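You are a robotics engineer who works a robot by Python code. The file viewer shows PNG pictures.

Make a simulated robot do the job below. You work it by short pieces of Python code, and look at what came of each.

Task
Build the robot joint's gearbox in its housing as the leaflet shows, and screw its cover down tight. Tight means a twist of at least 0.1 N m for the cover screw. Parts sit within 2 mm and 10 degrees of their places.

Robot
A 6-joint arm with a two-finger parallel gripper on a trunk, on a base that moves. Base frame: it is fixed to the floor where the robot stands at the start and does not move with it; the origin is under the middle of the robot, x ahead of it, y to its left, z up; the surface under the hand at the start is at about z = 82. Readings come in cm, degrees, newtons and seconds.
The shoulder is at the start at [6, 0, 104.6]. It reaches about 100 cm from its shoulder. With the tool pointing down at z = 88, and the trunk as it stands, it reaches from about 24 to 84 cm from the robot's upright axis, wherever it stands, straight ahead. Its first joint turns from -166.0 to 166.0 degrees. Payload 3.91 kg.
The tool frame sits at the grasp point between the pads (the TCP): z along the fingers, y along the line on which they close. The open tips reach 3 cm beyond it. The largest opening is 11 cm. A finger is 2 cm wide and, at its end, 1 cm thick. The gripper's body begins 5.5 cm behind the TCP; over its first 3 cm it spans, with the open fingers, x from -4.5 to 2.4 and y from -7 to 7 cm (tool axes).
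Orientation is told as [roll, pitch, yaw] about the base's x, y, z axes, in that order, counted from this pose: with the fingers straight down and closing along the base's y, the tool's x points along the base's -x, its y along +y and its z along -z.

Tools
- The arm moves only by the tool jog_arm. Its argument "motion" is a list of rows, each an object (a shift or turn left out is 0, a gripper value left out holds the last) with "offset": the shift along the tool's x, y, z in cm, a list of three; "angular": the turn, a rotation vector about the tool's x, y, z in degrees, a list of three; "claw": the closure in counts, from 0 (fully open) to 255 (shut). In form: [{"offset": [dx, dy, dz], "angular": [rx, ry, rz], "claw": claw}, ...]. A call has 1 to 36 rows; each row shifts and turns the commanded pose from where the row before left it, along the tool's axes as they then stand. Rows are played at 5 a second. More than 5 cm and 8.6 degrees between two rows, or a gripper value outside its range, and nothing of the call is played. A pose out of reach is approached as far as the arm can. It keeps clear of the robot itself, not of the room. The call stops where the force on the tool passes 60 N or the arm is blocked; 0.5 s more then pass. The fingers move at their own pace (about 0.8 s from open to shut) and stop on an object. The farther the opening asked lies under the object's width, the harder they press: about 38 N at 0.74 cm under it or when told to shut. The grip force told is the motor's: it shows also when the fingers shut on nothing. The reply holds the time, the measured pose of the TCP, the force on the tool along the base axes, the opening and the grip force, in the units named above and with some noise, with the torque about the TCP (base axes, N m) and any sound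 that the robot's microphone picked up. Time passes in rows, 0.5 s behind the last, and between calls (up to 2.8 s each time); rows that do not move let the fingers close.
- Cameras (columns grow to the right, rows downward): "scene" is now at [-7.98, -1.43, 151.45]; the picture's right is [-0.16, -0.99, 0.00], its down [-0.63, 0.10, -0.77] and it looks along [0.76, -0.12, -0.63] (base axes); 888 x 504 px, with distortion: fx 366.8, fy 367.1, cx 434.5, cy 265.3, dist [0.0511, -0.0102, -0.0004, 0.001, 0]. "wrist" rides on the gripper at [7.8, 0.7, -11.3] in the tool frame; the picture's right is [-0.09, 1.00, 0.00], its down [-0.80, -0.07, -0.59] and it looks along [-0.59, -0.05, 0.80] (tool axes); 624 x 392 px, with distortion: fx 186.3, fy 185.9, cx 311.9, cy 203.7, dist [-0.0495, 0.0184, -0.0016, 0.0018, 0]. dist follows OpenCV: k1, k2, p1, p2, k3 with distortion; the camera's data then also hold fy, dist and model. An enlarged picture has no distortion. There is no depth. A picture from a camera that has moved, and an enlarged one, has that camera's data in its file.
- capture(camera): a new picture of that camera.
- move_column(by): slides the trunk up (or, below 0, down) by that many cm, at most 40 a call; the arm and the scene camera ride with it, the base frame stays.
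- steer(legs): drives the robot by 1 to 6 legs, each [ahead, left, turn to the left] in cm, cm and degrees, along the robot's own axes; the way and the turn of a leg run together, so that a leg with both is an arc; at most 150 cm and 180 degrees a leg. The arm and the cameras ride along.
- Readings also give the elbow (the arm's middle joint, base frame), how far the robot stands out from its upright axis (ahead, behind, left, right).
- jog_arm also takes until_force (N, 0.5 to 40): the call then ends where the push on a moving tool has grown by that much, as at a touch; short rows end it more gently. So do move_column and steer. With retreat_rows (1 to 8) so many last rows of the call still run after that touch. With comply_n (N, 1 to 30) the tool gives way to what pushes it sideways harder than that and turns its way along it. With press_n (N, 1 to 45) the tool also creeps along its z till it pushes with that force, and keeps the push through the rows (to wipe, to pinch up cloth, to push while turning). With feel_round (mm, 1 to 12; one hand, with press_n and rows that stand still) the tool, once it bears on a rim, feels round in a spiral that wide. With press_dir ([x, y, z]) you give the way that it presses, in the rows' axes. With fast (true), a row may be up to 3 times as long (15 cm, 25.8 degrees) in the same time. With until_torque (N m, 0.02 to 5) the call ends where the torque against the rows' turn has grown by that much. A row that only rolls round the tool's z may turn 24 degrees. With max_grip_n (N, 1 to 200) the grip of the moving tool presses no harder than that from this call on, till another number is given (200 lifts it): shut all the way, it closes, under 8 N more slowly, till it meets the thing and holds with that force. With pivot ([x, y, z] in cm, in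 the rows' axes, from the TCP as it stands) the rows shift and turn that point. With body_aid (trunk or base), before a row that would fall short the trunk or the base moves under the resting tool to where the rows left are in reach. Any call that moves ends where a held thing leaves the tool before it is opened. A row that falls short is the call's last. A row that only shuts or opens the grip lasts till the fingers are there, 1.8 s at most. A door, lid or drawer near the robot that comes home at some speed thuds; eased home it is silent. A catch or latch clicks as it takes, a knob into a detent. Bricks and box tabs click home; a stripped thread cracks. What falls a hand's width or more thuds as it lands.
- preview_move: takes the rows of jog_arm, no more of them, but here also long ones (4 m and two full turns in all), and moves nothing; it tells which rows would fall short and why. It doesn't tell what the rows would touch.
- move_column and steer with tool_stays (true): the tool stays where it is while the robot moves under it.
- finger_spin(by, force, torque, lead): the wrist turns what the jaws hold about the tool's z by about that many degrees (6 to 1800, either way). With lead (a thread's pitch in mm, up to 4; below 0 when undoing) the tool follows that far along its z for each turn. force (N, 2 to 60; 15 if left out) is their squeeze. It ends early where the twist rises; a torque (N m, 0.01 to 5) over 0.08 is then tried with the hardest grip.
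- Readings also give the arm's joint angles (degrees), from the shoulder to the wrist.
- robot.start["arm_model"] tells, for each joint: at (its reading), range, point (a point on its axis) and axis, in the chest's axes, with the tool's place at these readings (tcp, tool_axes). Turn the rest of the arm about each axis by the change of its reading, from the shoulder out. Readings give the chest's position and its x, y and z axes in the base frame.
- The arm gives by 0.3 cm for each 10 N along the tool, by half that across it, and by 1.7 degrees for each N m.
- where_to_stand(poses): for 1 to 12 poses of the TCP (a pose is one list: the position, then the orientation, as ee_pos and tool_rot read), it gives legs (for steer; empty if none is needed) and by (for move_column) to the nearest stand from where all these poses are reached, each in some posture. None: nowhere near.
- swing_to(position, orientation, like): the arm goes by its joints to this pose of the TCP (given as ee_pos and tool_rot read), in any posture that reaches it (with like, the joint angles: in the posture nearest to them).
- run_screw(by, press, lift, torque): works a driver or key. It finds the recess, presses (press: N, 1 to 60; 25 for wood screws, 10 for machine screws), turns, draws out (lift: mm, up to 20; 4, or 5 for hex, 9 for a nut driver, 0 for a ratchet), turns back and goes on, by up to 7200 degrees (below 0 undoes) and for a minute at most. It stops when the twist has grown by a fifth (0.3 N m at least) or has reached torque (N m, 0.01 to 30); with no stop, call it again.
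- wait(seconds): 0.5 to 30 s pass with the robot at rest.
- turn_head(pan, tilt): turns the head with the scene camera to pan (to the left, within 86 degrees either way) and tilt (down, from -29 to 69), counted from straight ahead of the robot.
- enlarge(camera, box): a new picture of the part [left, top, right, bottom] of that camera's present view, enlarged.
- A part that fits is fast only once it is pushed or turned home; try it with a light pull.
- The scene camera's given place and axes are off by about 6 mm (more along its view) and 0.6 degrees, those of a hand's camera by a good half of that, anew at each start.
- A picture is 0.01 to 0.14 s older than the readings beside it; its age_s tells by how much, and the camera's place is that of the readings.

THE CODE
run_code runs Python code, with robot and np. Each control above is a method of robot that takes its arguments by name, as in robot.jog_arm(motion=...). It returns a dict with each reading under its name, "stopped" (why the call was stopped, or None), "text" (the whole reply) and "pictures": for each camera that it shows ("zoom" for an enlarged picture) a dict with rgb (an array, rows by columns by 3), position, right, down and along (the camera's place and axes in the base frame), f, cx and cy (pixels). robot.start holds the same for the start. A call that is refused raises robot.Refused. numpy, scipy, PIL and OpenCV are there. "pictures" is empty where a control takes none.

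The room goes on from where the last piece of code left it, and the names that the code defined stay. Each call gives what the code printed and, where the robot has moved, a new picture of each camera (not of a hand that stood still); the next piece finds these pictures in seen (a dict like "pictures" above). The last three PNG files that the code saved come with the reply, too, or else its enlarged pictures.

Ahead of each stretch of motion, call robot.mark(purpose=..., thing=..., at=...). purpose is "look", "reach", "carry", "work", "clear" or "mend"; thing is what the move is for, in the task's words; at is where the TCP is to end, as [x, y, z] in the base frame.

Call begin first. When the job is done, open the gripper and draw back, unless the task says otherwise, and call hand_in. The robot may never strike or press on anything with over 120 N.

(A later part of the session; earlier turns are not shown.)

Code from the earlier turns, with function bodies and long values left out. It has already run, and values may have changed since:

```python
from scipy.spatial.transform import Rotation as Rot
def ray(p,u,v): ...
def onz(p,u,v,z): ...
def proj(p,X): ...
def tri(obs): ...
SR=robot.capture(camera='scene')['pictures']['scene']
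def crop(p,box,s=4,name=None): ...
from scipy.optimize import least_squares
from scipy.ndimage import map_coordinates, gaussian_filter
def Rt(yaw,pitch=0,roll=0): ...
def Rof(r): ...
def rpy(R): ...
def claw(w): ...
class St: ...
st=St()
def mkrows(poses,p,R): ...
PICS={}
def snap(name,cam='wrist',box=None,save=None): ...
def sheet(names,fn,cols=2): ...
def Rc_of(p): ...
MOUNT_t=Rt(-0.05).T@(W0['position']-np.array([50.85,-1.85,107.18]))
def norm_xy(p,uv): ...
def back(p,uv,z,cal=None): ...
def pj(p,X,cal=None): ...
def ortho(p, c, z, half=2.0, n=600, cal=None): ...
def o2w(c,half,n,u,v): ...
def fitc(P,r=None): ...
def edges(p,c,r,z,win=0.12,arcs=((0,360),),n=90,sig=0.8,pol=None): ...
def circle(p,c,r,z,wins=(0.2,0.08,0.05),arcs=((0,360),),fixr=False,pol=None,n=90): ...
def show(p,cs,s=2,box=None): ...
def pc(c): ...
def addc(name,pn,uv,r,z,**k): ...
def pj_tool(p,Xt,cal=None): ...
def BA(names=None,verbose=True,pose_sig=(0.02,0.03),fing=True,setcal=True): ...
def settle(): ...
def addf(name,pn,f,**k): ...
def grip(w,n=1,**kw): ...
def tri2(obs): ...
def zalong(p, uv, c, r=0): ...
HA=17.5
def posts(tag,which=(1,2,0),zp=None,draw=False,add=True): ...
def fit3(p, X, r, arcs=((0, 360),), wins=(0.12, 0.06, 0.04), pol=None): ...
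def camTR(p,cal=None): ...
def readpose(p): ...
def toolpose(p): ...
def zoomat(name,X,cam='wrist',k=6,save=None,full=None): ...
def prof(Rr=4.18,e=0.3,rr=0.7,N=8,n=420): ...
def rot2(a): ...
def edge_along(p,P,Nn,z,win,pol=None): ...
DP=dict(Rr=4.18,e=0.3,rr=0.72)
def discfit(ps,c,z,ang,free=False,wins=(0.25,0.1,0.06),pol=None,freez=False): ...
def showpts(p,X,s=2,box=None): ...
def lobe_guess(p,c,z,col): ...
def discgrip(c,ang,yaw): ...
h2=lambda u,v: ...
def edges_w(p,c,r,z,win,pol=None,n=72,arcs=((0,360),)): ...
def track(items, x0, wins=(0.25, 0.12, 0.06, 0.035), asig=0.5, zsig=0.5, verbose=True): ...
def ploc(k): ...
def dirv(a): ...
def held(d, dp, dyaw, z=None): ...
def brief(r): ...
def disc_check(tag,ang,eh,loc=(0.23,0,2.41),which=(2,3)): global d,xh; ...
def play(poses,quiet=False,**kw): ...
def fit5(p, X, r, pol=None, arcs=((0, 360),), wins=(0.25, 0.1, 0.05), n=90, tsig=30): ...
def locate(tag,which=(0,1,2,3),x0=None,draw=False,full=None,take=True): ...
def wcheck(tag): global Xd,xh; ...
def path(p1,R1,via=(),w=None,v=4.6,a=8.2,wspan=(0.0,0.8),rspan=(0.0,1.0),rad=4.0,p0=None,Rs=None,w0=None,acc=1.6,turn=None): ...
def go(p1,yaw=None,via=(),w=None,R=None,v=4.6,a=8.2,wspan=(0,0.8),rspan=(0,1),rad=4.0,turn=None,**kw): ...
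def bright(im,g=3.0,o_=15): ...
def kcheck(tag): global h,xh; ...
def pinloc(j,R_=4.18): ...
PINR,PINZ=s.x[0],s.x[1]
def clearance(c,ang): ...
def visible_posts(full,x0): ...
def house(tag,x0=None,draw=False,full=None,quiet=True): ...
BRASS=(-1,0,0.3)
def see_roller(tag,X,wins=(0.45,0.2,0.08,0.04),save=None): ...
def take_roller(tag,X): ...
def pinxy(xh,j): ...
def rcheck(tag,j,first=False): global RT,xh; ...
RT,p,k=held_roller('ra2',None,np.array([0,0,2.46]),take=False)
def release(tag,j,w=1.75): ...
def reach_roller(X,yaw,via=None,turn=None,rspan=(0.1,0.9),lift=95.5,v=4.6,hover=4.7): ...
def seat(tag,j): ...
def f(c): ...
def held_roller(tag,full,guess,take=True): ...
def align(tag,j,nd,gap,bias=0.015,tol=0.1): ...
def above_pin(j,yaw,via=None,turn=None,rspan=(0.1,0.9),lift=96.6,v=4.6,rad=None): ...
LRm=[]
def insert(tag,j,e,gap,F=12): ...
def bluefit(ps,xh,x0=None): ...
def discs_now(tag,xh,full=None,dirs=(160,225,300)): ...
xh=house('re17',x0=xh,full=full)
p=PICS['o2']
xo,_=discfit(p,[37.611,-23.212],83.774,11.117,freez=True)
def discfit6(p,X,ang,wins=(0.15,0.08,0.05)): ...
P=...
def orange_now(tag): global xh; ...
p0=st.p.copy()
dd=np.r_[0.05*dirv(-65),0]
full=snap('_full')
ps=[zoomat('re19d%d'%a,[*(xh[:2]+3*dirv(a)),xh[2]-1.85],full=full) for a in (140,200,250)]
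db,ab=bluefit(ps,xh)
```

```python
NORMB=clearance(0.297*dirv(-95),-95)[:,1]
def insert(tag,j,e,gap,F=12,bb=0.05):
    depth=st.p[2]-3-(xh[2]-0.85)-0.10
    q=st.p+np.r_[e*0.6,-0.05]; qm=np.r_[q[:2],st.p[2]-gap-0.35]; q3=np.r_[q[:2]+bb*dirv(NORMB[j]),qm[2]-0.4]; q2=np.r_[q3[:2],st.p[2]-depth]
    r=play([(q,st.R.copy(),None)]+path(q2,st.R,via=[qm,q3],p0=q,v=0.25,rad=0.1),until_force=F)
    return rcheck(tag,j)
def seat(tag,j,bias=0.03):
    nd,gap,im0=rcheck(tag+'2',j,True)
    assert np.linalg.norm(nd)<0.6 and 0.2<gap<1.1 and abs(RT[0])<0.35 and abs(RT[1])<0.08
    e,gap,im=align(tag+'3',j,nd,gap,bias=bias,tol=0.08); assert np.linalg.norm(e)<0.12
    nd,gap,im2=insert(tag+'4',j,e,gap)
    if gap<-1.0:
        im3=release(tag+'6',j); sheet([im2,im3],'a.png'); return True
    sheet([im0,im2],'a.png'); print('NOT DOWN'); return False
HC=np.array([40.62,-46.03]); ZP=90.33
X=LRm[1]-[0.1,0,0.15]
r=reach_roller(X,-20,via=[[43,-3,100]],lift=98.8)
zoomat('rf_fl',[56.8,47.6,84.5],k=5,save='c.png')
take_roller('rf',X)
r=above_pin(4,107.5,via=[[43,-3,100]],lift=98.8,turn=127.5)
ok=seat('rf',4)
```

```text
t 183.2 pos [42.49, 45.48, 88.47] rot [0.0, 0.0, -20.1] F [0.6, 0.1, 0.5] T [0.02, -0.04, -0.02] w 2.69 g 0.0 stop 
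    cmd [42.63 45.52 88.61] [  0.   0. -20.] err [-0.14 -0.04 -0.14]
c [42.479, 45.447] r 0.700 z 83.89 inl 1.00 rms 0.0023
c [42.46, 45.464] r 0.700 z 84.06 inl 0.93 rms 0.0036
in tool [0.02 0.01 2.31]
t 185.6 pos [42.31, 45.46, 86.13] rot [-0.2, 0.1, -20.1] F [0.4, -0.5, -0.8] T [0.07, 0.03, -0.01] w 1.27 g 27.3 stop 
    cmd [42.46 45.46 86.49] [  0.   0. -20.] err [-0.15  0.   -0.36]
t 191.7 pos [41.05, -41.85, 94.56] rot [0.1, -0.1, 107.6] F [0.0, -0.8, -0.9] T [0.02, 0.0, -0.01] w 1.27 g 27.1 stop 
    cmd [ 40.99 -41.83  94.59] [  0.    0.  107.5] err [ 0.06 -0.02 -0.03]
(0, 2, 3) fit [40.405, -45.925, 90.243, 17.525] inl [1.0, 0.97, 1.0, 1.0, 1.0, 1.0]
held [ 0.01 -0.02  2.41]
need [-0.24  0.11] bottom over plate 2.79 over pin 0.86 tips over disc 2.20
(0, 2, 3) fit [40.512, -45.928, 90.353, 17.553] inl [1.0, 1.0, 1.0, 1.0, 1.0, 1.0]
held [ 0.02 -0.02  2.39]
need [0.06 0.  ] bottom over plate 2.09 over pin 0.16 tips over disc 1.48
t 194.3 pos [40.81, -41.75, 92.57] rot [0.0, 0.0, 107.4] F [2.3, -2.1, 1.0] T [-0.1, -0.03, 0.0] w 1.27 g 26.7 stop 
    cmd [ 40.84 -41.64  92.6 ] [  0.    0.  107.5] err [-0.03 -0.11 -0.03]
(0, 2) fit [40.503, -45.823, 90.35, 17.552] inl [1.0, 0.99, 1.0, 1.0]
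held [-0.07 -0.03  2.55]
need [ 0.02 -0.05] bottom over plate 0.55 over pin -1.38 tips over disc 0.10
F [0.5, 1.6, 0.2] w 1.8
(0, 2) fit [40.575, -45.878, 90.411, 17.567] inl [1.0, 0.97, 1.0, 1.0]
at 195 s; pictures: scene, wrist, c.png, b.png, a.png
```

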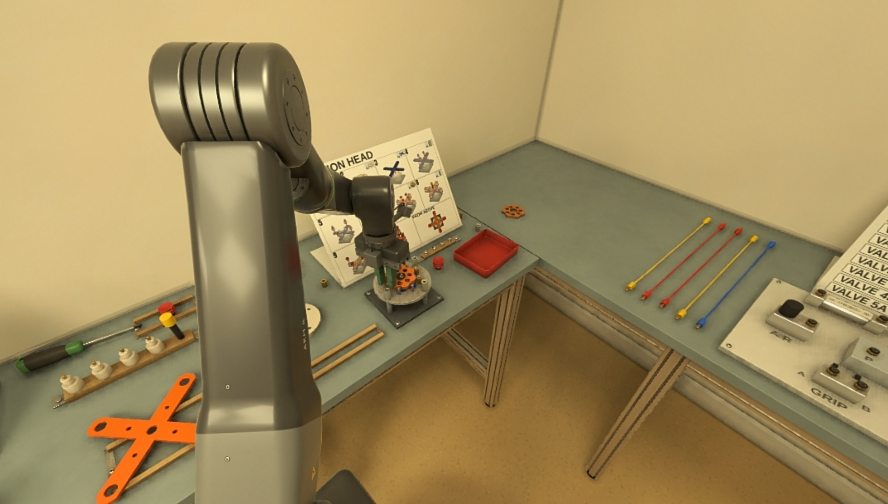

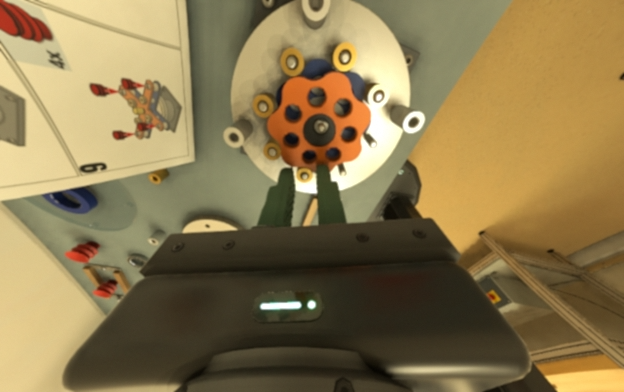

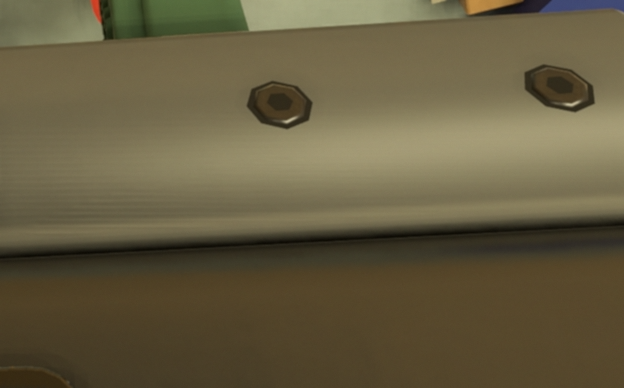

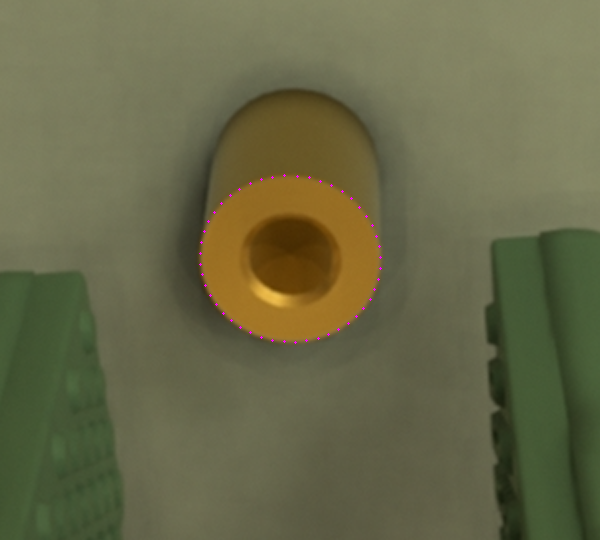

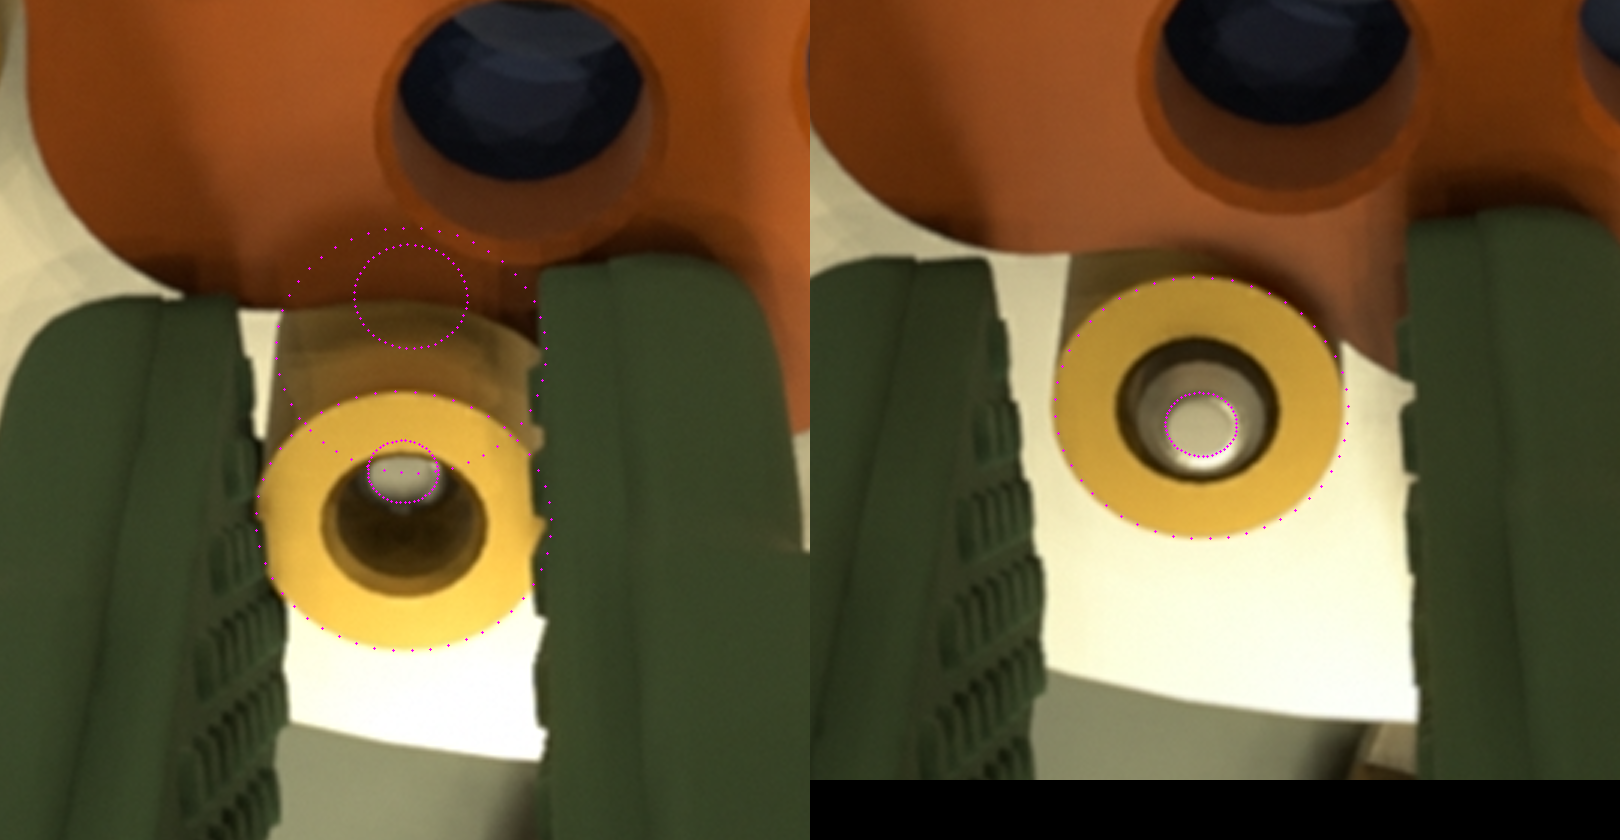

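```python
full=snap('lf_full'); C0=back(full,(194.5,161.5),82.0)[0]; print('corner',C0, back(full,(186,2),82.0))
def on_plane(p,uv,X0,n):
    o_,R=camTR(p); d=R@np.r_[norm_xy(p,uv)[0],1]; return o_+d*((X0-o_)@n)/(d@n)
n=np.r_[dirv(85),0]
for uv in [(100,183),(2,199.5)]:
    X=on_plane(full,uv,C0,n); print(X,np.degrees(np.arctan2((X-C0)[:2]@dirv(-5),X[2]-82)))
X=on_plane(SR,(293,174),C0,n); print(X,np.degrees(np.arctan2((X-C0)[:2]@dirv(-5),X[2]-82)))
p=zoomat('lf_r5',[58.45,-34.14,83.75],full=full,save='a.png'); k=circle(p,[58.45,-34.14],0.7,83.8,wins=(0.5,0.2,0.08,0.04),pol=BRASS,fixr=True); pc(k)
print('dist to edge',(k['c']-C0[:2])@dirv(85),'behind front',(k['c']-C0[:2])@dirv(-5))
# gripper body outline in tool axes, on the plane x=2.4
t,R=toolpose(full)
for uv in [(142,272),(160,236),(433,219),(460,258),(65,378),(529,358)]:
    print(uv,R.T@(on_plane(full,uv,t+R@[2.4,0,0],R[:,0])-t))
eo,ao=orange_now('rf7')
```

```text
corner [ 54.21 -36.65  82.  ] [[ 52.95 -51.1   82.  ]]
[ 58.59 -37.03  89.63] 29.93701140628047
[ 60.91 -37.24  93.22] 30.941407257883128
[ 66.7  -37.74 109.25] 24.702373674569827
c [58.482, -34.196] r 0.700 z 83.80 inl 0.99 rms 0.0056
dist to edge 2.8161057576341344 behind front 4.036888039796962
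(142, 272) [ 2.4  -5.23 -7.44]
(160, 236) [ 2.4  -5.75 -5.71]
(433, 219) [ 2.4   5.39 -5.69]
(460, 258) [ 2.4   5.28 -7.53]
(65, 378) [  2.4   -4.87 -10.02]
(529, 358) [ 2.4   5.06 -9.96]
(0, 2) fit [40.575, -45.878, 90.411, 17.568] inl [1.0, 0.99, 1.0, 1.0]
disc6 [40.65, -45.567, 89.699, -4.399, -1.002, 83.269] n 243 inl 0.97
   rel [0.05 0.01] 1.9382051594959022 -1.799092497549708
[[   0.09    0.04   -0.02   -0.05    0.      0.17    0.18    0.15]
 [ -93.78  -64.24  -32.61    5.77   57.24  157.38 -154.12 -122.65]]
at 195 s; pictures: a.png
```

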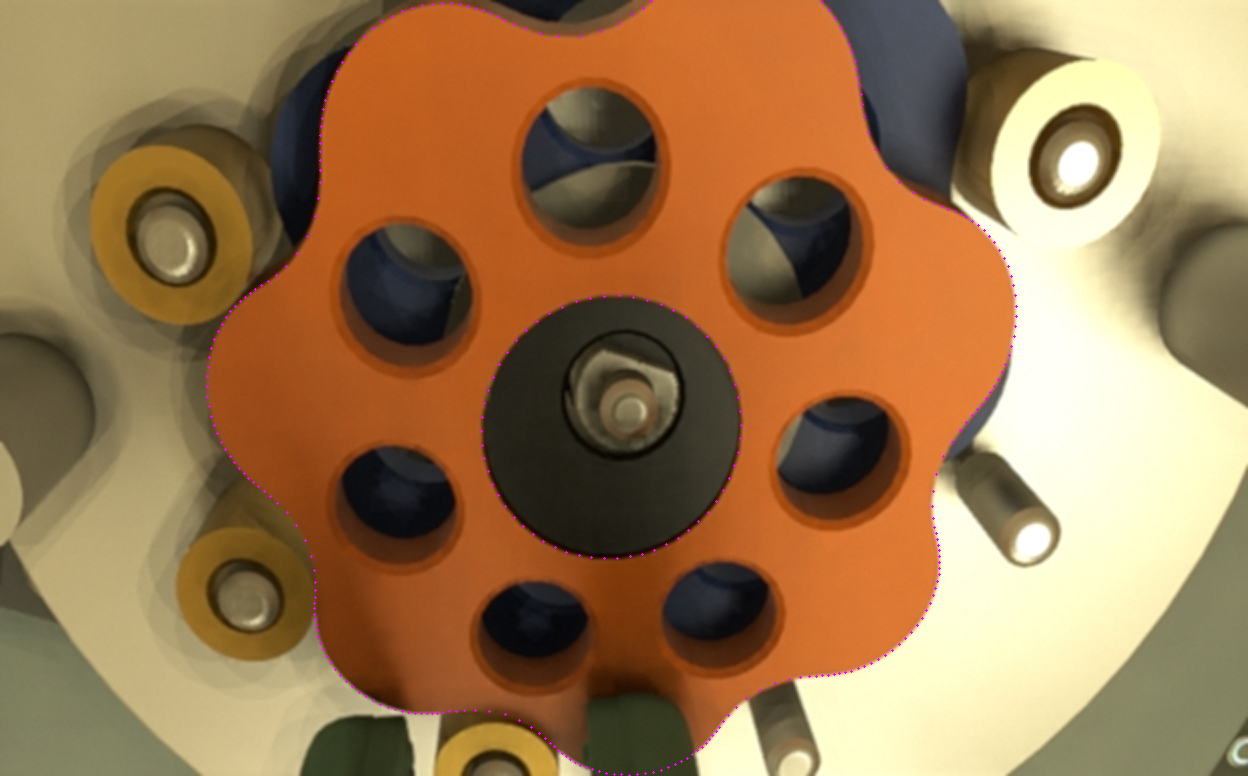

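```python
GH=2.55
def Rl(yaw,lean): return Rt(yaw)@Rot.from_euler('y',lean,degrees=True).as_matrix()
def take_roller(tag,X):
    Xr,k=see_roller(tag,np.array(X,float),save='b.png'); assert k['inl']>0.8
    q=Xr-st.R@[0,0,GH]
    r=play(path(q,st.R,via=[[q[0],q[1],q[2]+1.0]],v=1.3,w=2.3,rad=1.0),until_force=5,quiet=True); assert not r['stopped'],r['stopped']
    Xr,k=see_roller(tag+'b',Xr,wins=(0.3,0.1,0.05)); e_=st.R.T@(Xr-st.p); print('in tool',e_)
    q=st.p+st.R@((e_-[0,0,GH])*0.85)
    r=play([(q,st.R.copy(),1.9),(q,st.R.copy(),0.5)]); assert 1.15<r['width']<1.45
X=np.array([58.46,-34.17,83.8]); Rg=Rl(88,12); tp=X-Rg@[0,0,GH]
robot.mark(purpose='reach',thing='brass roller',at=list(tp))
r=go(tp+[0,0,3.2],R=Rg,via=[st.p+[0,0,3.5],[49,-33.5,96],[tp[0]-2,tp[1]+0.8,94]],w=2.7,wspan=(0.2,0.7),rspan=(0.1,0.65),rad=2.5,v=3.0,until_force=None) if False else go(tp+[0,0,3.2],R=Rg,via=[st.p+[0,0,3.5],[49,-33.0,96],[tp[0]-2,tp[1]+0.8,94]],w=2.7,wspan=(0.2,0.7),rspan=(0.1,0.65),rad=2.5,v=3.0)
Xr,k=see_roller('rg0',X,save='b.png')
zoomat('rg0s',st.p+[0,-2,5],cam='scene',k=4,save='a.png'); zoomat('rg0h',[*HC,89],cam='scene',save='c.png')
```

```text
t 197.9 pos [58.51, -33.64, 89.59] rot [0.1, 12.0, 87.9] F [0.6, -0.2, -0.2] T [-0.02, 0.01, 0.03] w 2.68 g 0.1 stop 
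    cmd [ 58.48 -33.64  89.49] [ 0. 12. 88.] err [0.03 0.   0.1 ]
c [58.467, -34.289] r 0.700 z 83.61 inl 1.00 rms 0.0039
at 198 s; pictures: scene, wrist, b.png, a.png, c.png
```

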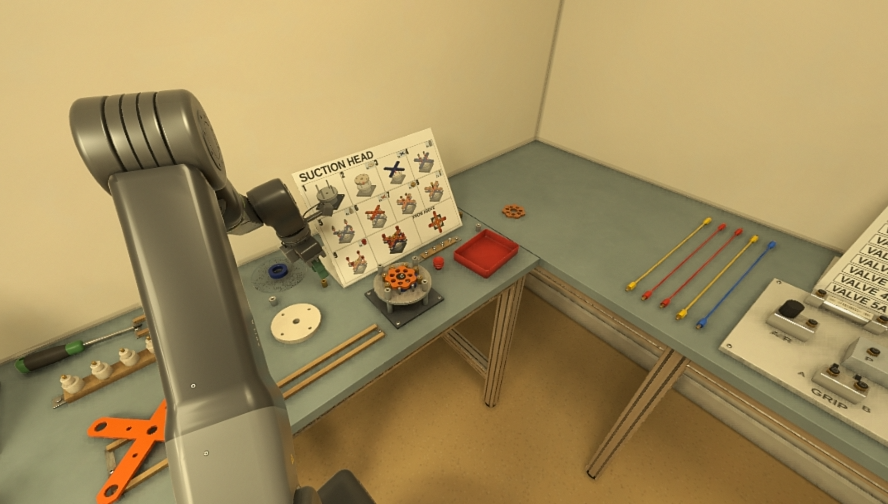

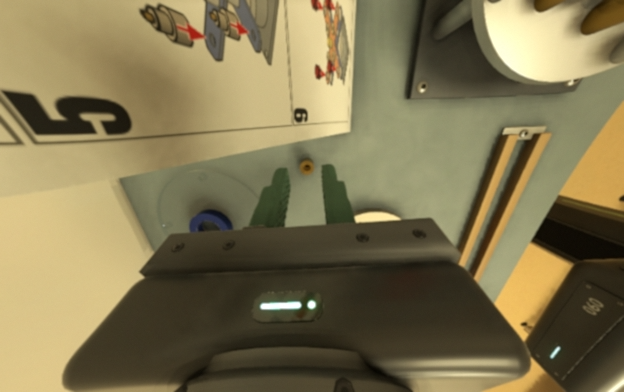

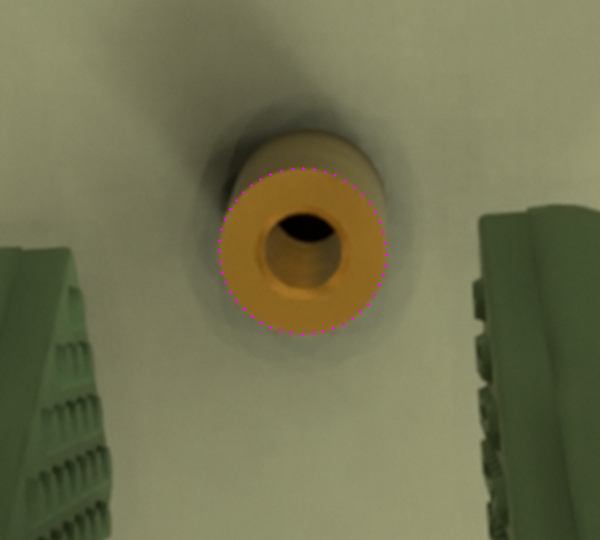

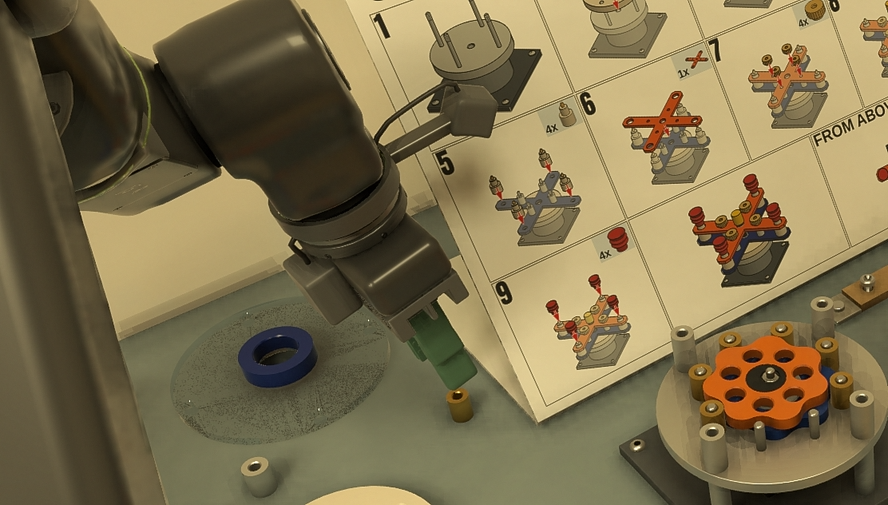

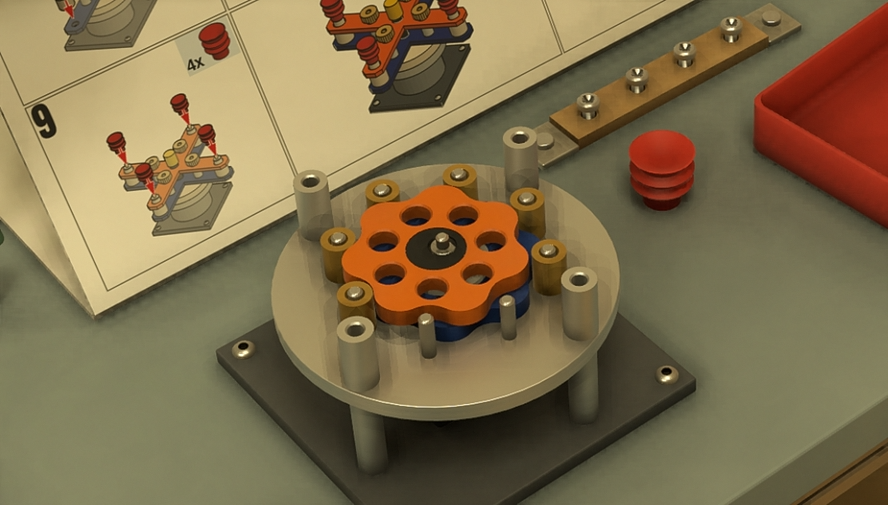

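```python
cp=Xr-st.R@[0,0,GH]+st.R@MOUNT_t; print('camera',cp,'gap to leaflet',((cp[2]-82)*np.tan(np.radians(30.5))-(cp[:2]-C0[:2])@dirv(-5))*np.cos(np.radians(30.5)))
take_roller('rg',Xr)
def above_pinR(j,Rg,via,turn=None,rspan=(0.1,0.9),v=3.5,rad=2.5):
    X=np.r_[pinxy(np.r_[HC,ZP,HA],j),ZP+PINZ+0.7+1.8]; tp=X-Rg@[0,0,GH]
    robot.mark(purpose='carry',thing='brass roller',at=list(tp-[0,0,2]))
    return go(tp,R=Rg,via=list(via)+[np.r_[tp[:2],96.8]],rad=rad,turn=turn,rspan=rspan,v=v)
r=above_pinR(5,Rl(107.5,12),via=[st.p+[0,0,3],[54,-33,95.5]],rspan=(0.35,0.9))
nd,gap,im0=rcheck('rg2',5,True); im0.save('c.png')
eo,ao=orange_now('rg2o')
```

```text
camera [ 57.64 -38.96  98.82] gap to leaflet 5.421223756051745
c [58.462, -34.286] r 0.700 z 83.62 inl 1.00 rms 0.0043
c [58.469, -34.334] r 0.700 z 83.68 inl 0.99 rms 0.0040
in tool [ 0.06 -0.01  2.5 ]
t 200.9 pos [58.5, -33.72, 86.21] rot [0.1, 12.2, 87.9] F [0.0, -0.4, -0.3] T [0.02, -0.02, -0.03] w 1.25 g 27.6 stop 
    cmd [ 58.49 -33.8   86.17] [ 0. 12. 88.] err [0.01 0.08 0.04]
t 203.6 pos [37.47, -42.13, 94.49] rot [0.3, 12.1, 107.4] F [0.3, -0.3, -0.2] T [0.01, 0.02, 0.0] w 1.25 g 27.5 stop 
    cmd [ 37.75 -42.29  94.61] [ -0.   12.  107.5] err [-0.28  0.16 -0.12]
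(0, 2, 3) fit [40.736, -45.907, 90.397, 17.506] inl [1.0, 0.86, 0.92, 1.0, 1.0, 0.86]
  odd depth [-1.3  -0.25  2.27]
held [-1.27 -0.19  2.24]
need [ 0.33 -1.18] bottom over plate 2.60 over pin 0.67 tips over disc 2.06
(0, 2, 3) fit [40.736, -45.909, 90.397, 17.519] inl [1.0, 0.88, 0.94, 1.0, 0.97, 0.89]
disc6 [40.777, -45.621, 89.622, 0.203, -0.453, 83.53] n 299 inl 0.95
   rel [ 0.02 -0.01] 1.8747393888137451 -1.4889141281680338
[[   0.07    0.03    0.01   -0.      0.05    0.14    0.13    0.1 ]
 [ -92.92  -63.92  -32.01    6.19   61.    161.76 -154.83 -122.89]]
at 204 s; pictures: scene, wrist, b.png, c.png, a.png
```

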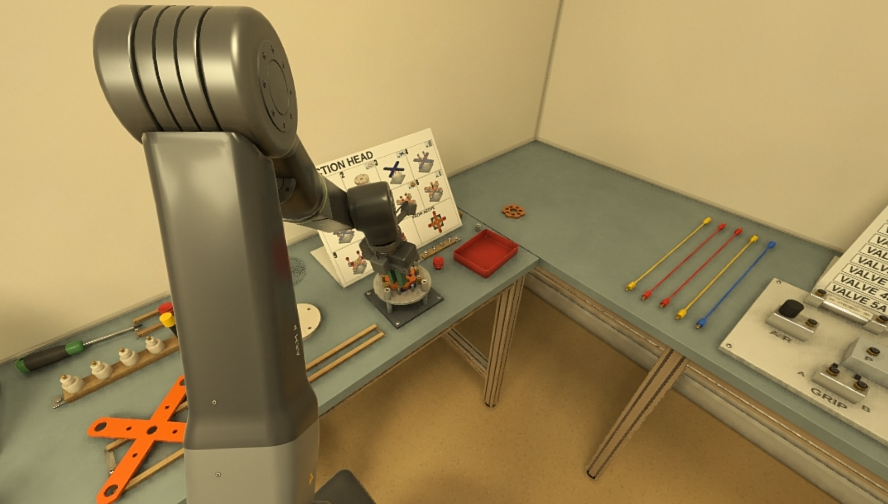

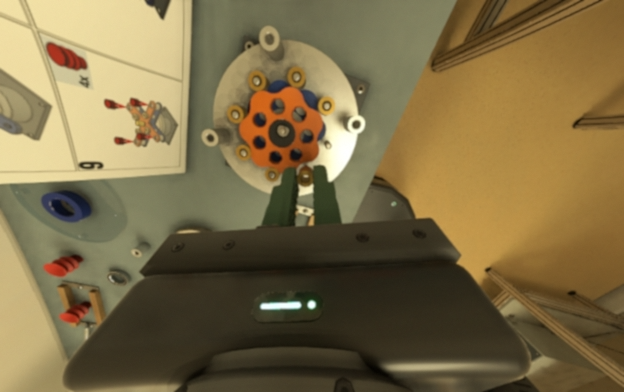

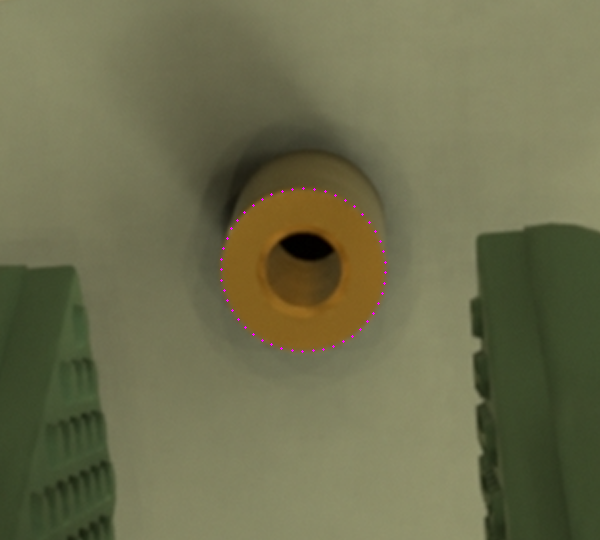

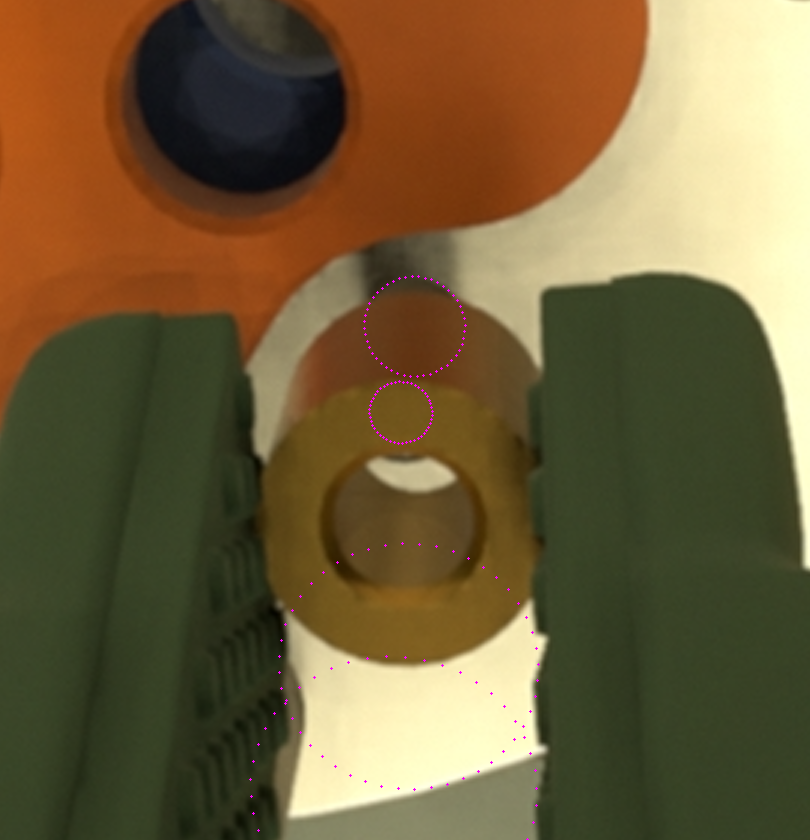

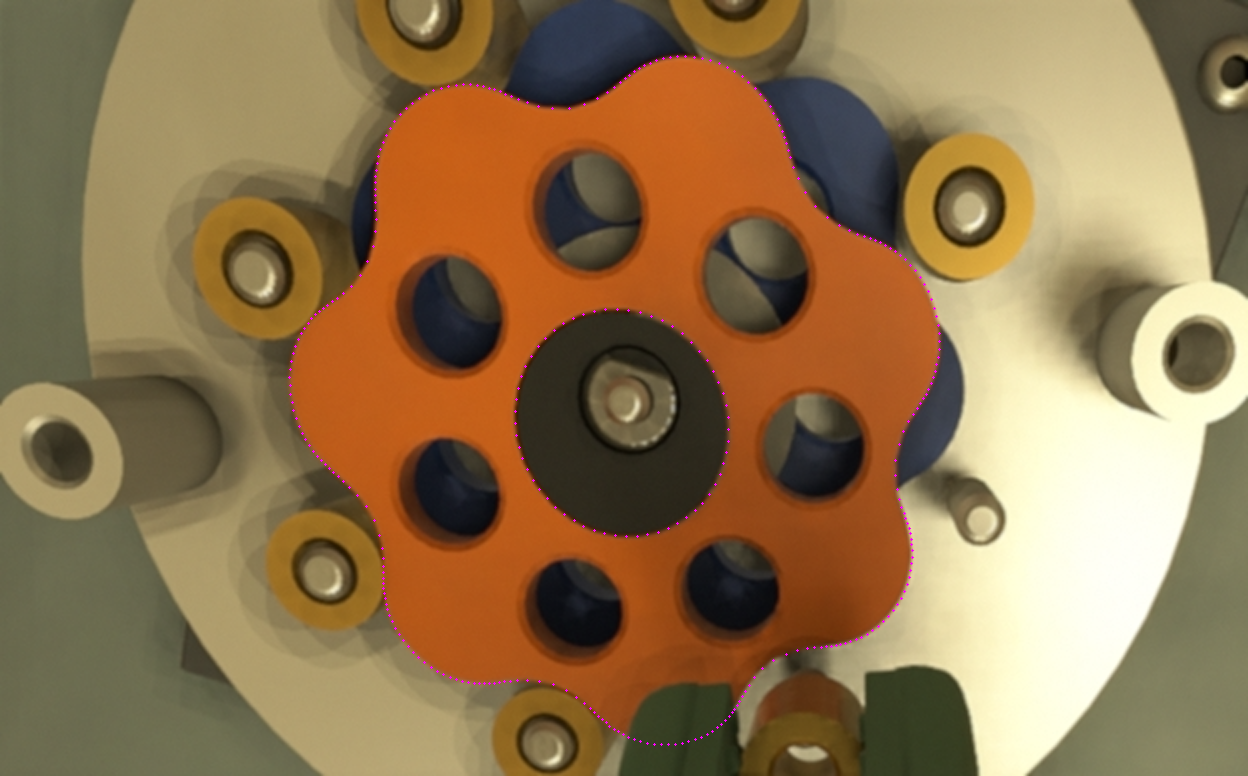

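```python
def held_roller(tag,full,guess,take=True):
    X=st.p+st.R@guess; p=zoomat(tag,X,full=full) if take else PICS[tag]
    yaw=rpy(st.R)[2]; far=(yaw-55,yaw+55); near=(yaw+122,yaw+238)
    k=circle(p,X[:2],0.7,X[2],wins=(0.22,0.08),arcs=(far,),fixr=True,pol=(-0.3,0,1))
    x=np.r_[k['c'],X[2],0]
    for i in range(3): x=track([(p,(0,0),0,0.7,None,(far,near))],x,(0.06,0.04),zsig=0.05,verbose=False)
    RT=st.R.T@(x[:3]-st.p)
    if not 2.35<RT[2]<2.8:
        print('  odd depth',RT); x=np.r_[k['c'],X[2],0]
    o_,_=camTR(p); z2=0.5*x[2]+0.5*(st.p+st.R@[0,0,GH])[2]; x[:2]=o_[:2]+(x[:2]-o_[:2])*(o_[2]-z2)/(o_[2]-x[2]); x[2]=z2
    RT=st.R.T@(x[:3]-st.p); print('held',np.round(RT,3))
    return RT,p,dict(c=x[:2],z=x[2],r=0.7)
nd,gap,im0=rcheck('rg2',5,True); im0.save('c.png')
assert np.linalg.norm(nd)<0.5 and abs(RT[0])<0.3
e,gap,im=align('rg3',5,nd,gap,bias=0.015,tol=0.08); assert np.linalg.norm(e)<0.12
def insert(tag,j,e,gap,F=12,bb=0.05,margin=0.17):
    depth=st.p[2]+3*st.R[2,2]-(xh[2]-0.85)-margin
    q=st.p+np.r_[e*0.6,-0.05]; qm=np.r_[q[:2],st.p[2]-gap-0.35]; q3=np.r_[q[:2]+bb*dirv(NORMB[j]),qm[2]-0.4]; q2=np.r_[q3[:2],st.p[2]-depth]
    r=play([(q,st.R.copy(),None)]+path(q2,st.R,via=[qm,q3],p0=q,v=0.25,rad=0.1),until_force=F)
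    return rcheck(tag,j)
nd,gap,im2=insert('rg4',5,e,gap)
if gap<-1.0: im3=release('rg6',5); sheet([im2,im3],'a.png')
else: im2.save('a.png')
```

```text
(0, 2, 3) fit [40.736, -45.908, 90.398, 17.512] inl [1.0, 0.86, 0.97, 1.0, 1.0, 0.9]
held [ 0.02 -0.02  2.55]
need [0.09 0.14] bottom over plate 2.57 over pin 0.64 tips over disc 2.06
(0, 2, 3) fit [40.694, -45.985, 90.445, 17.582] inl [1.0, 0.86, 0.97, 1.0, 1.0, 0.88]
held [ 0.02 -0.03  2.55]
need [-0.01 -0.04] bottom over plate 2.13 over pin 0.20 tips over disc 1.62
t 206.0 pos [37.62, -42.09, 92.57] rot [0.1, 12.1, 107.5] F [-1.9, -2.8, 0.8] T [-0.12, 0.11, -0.04] w 1.25 g 27.3 stop 
    cmd [ 37.76 -42.17  92.7 ] [ -0.   12.  107.5] err [-0.14  0.08 -0.13]
(0, 2, 3) fit [40.662, -45.955, 90.362, 17.625] inl [1.0, 0.85, 0.99, 1.0, 0.97, 0.96]
held [ 0.02 -0.02  2.55]
need [-0.01 -0.04] bottom over plate 0.69 over pin -1.24 tips over disc 0.19
F [-0.8, -0.3, -0.4] w 1.79
(0, 2, 3) fit [40.591, -46.011, 90.353, 17.605] inl [1.0, 0.86, 1.0, 1.0, 1.0, 1.0]
at 207 s; pictures: scene, wrist, c.png, a.png
```

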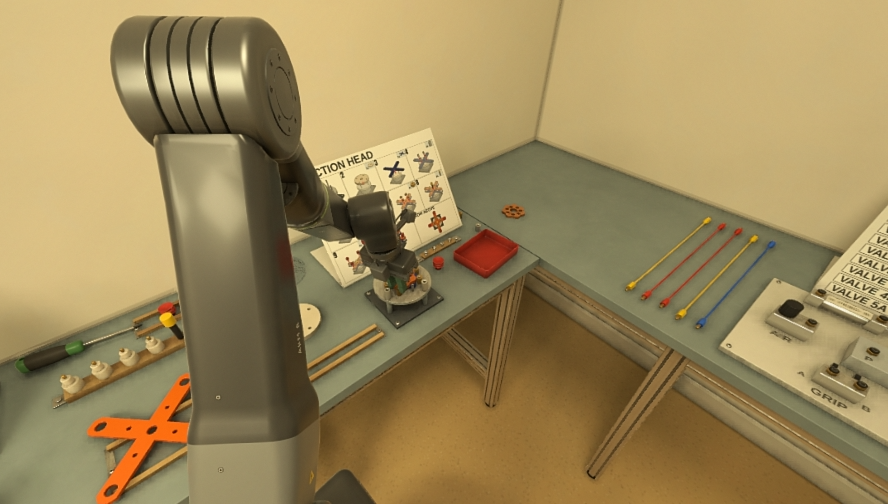

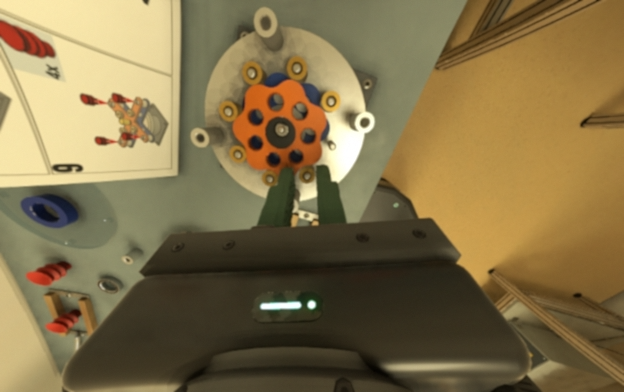

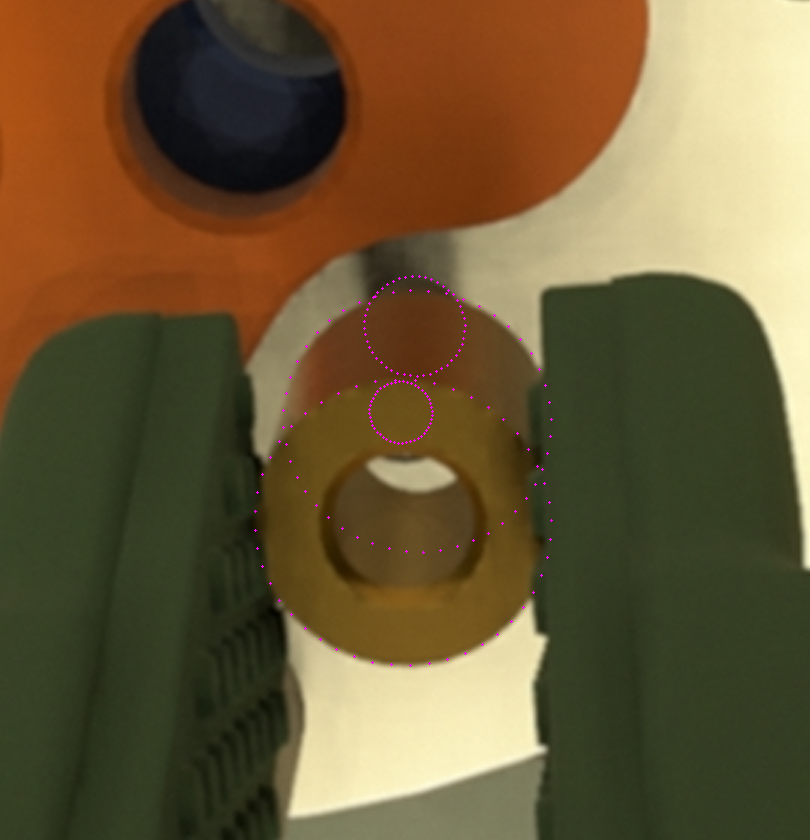

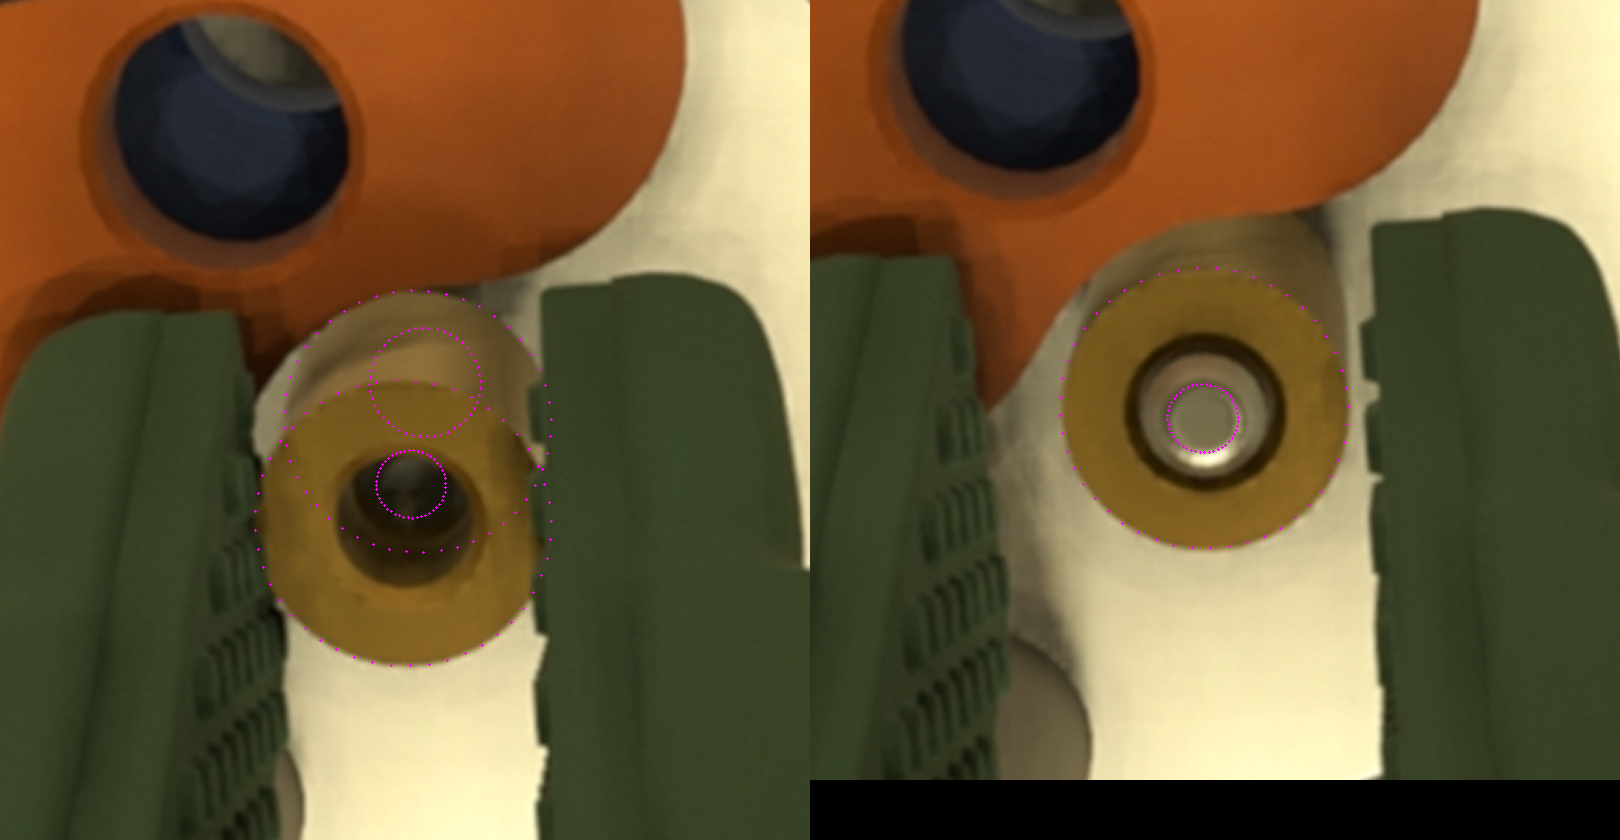

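```python
p=PICS['k6_screws']; print(back(p,[(157,87),(251,146),(339,198),(421,248)],83.6))
X7=np.array([54.0,-82.2,83.75]); R7=Rl(-98,12); tp7=X7-R7@[0,0,GH]
print(robot.where_to_stand(poses=[[*tp7,*rpy(R7)]])['text'])
robot.mark(purpose='reach',thing='brass roller',at=list(tp7))
r=go([44,-44,100],R=Rt(20),via=[st.p+[0,0,4]],turn=-87.5,rspan=(0.2,1),w=2.7,wspan=(0.3,0.9),rad=2.5)
e0=np.array(r['ee_pos']); b0=np.array(r['robot x, y, heading'])
r=robot.steer(legs=[[-2.7,-31,0]]); st.r=r; brief(r); print(r['robot x, y, heading'],r['joint angles'])
def after_steer(r,e0,b0):
    b1=np.array(r['robot x, y, heading']); dh=b1[2]-b0[2]
    st.p=np.array(r['ee_pos'],float); st.R=Rot.from_euler('z',dh,degrees=True).as_matrix()@st.R; print('cmd',st.p,rpy(st.R))
after_steer(r,e0,b0)
```

```text
[[ 48.25 -61.01  83.6 ]
 [ 47.97 -63.97  83.6 ]
 [ 47.74 -66.89  83.6 ]
 [ 47.48 -69.85  83.6 ]]
legs: [[7.5, -37.5, 0.0]]
by: 0.0
t 211.6 pos [43.93, -43.9, 99.95] rot [0.0, 0.0, 20.1] F [-1.6, 0.0, -0.6] T [0.01, -0.02, 0.02] w 2.68 g 0.1 stop 
    cmd [ 44. -44. 100.] [ 0.  0. 20.] err [-0.07  0.1  -0.05]
t 214.0 pos [41.41, -74.72, 99.93] rot [0.0, 0.0, 20.2] F [-0.5, -0.5, 0.1] T [-0.02, -0.02, -0.01] w 2.68 g 0.0 stop 
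[-2.6, -30.9, 0.2] [42.6, 43.9, 0.0, 68.9, -0.1, 67.1, -62.8]
cmd [ 41.41 -74.72  99.93] [ 0.   0.  20.3]
at 214 s; pictures: scene, wrist
```

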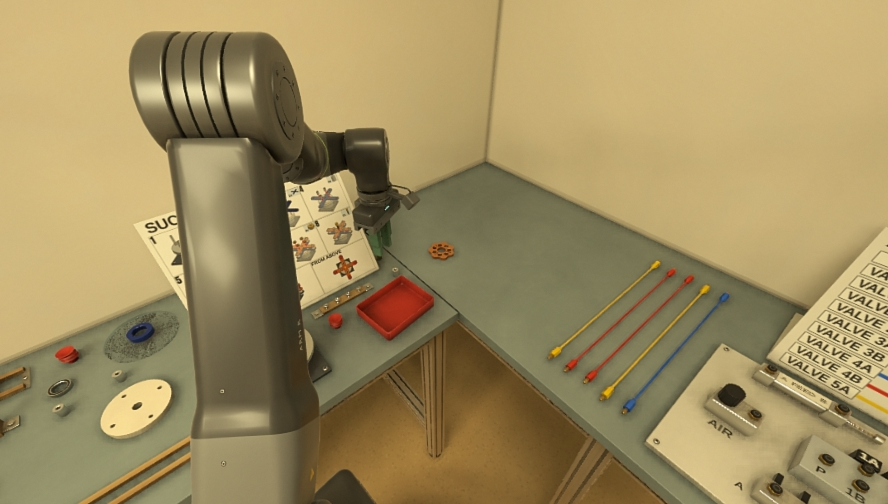

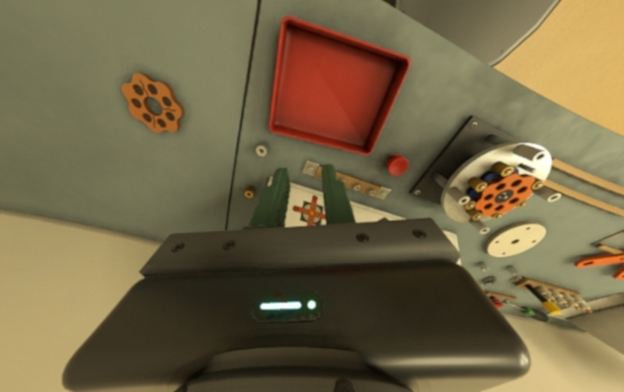

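```python
full=snap('_full'); X0=back(full,(249,194),83.75)[0]; print(X0)
p=zoomat('rh_a',X0,full=full,save='a.png'); k=circle(p,X0[:2],0.7,83.75,wins=(0.5,0.2,0.08,0.05),pol=BRASS,fixr=True); pc(k)
print('housing now',house('rh_h',x0=np.r_[40.6,-46,90.3,17.5],full=full) if False else '')
X7=np.r_[k['c'],83.75]; tp7=X7-R7@[0,0,GH]; print(tp7)
poses=path(tp7+[0,0,3.2],R7,via=[[47,-80,99],[tp7[0]-2,tp7[1]-0.8,94]],turn=-118.3,rspan=(0,0.75),rad=2.5,v=3)
print(len(poses)); print(robot.preview_move(motion=mkrows(poses+[(tp7,R7,None)],st.p,st.R))['text'])
sc=snap('rh_sc','scene'); zoomat('rh_s',[52,-80,83],cam='scene',full=sc,save='b.png')
```

```text
[ 54.35 -81.91  83.75]
c [54.437, -81.967] r 0.700 z 83.75 inl 0.98 rms 0.0061
housing now 
[ 54.36 -82.49  86.24]
24
every row is in reach
at 214 s; pictures: scene, wrist, a.png, b.png
```

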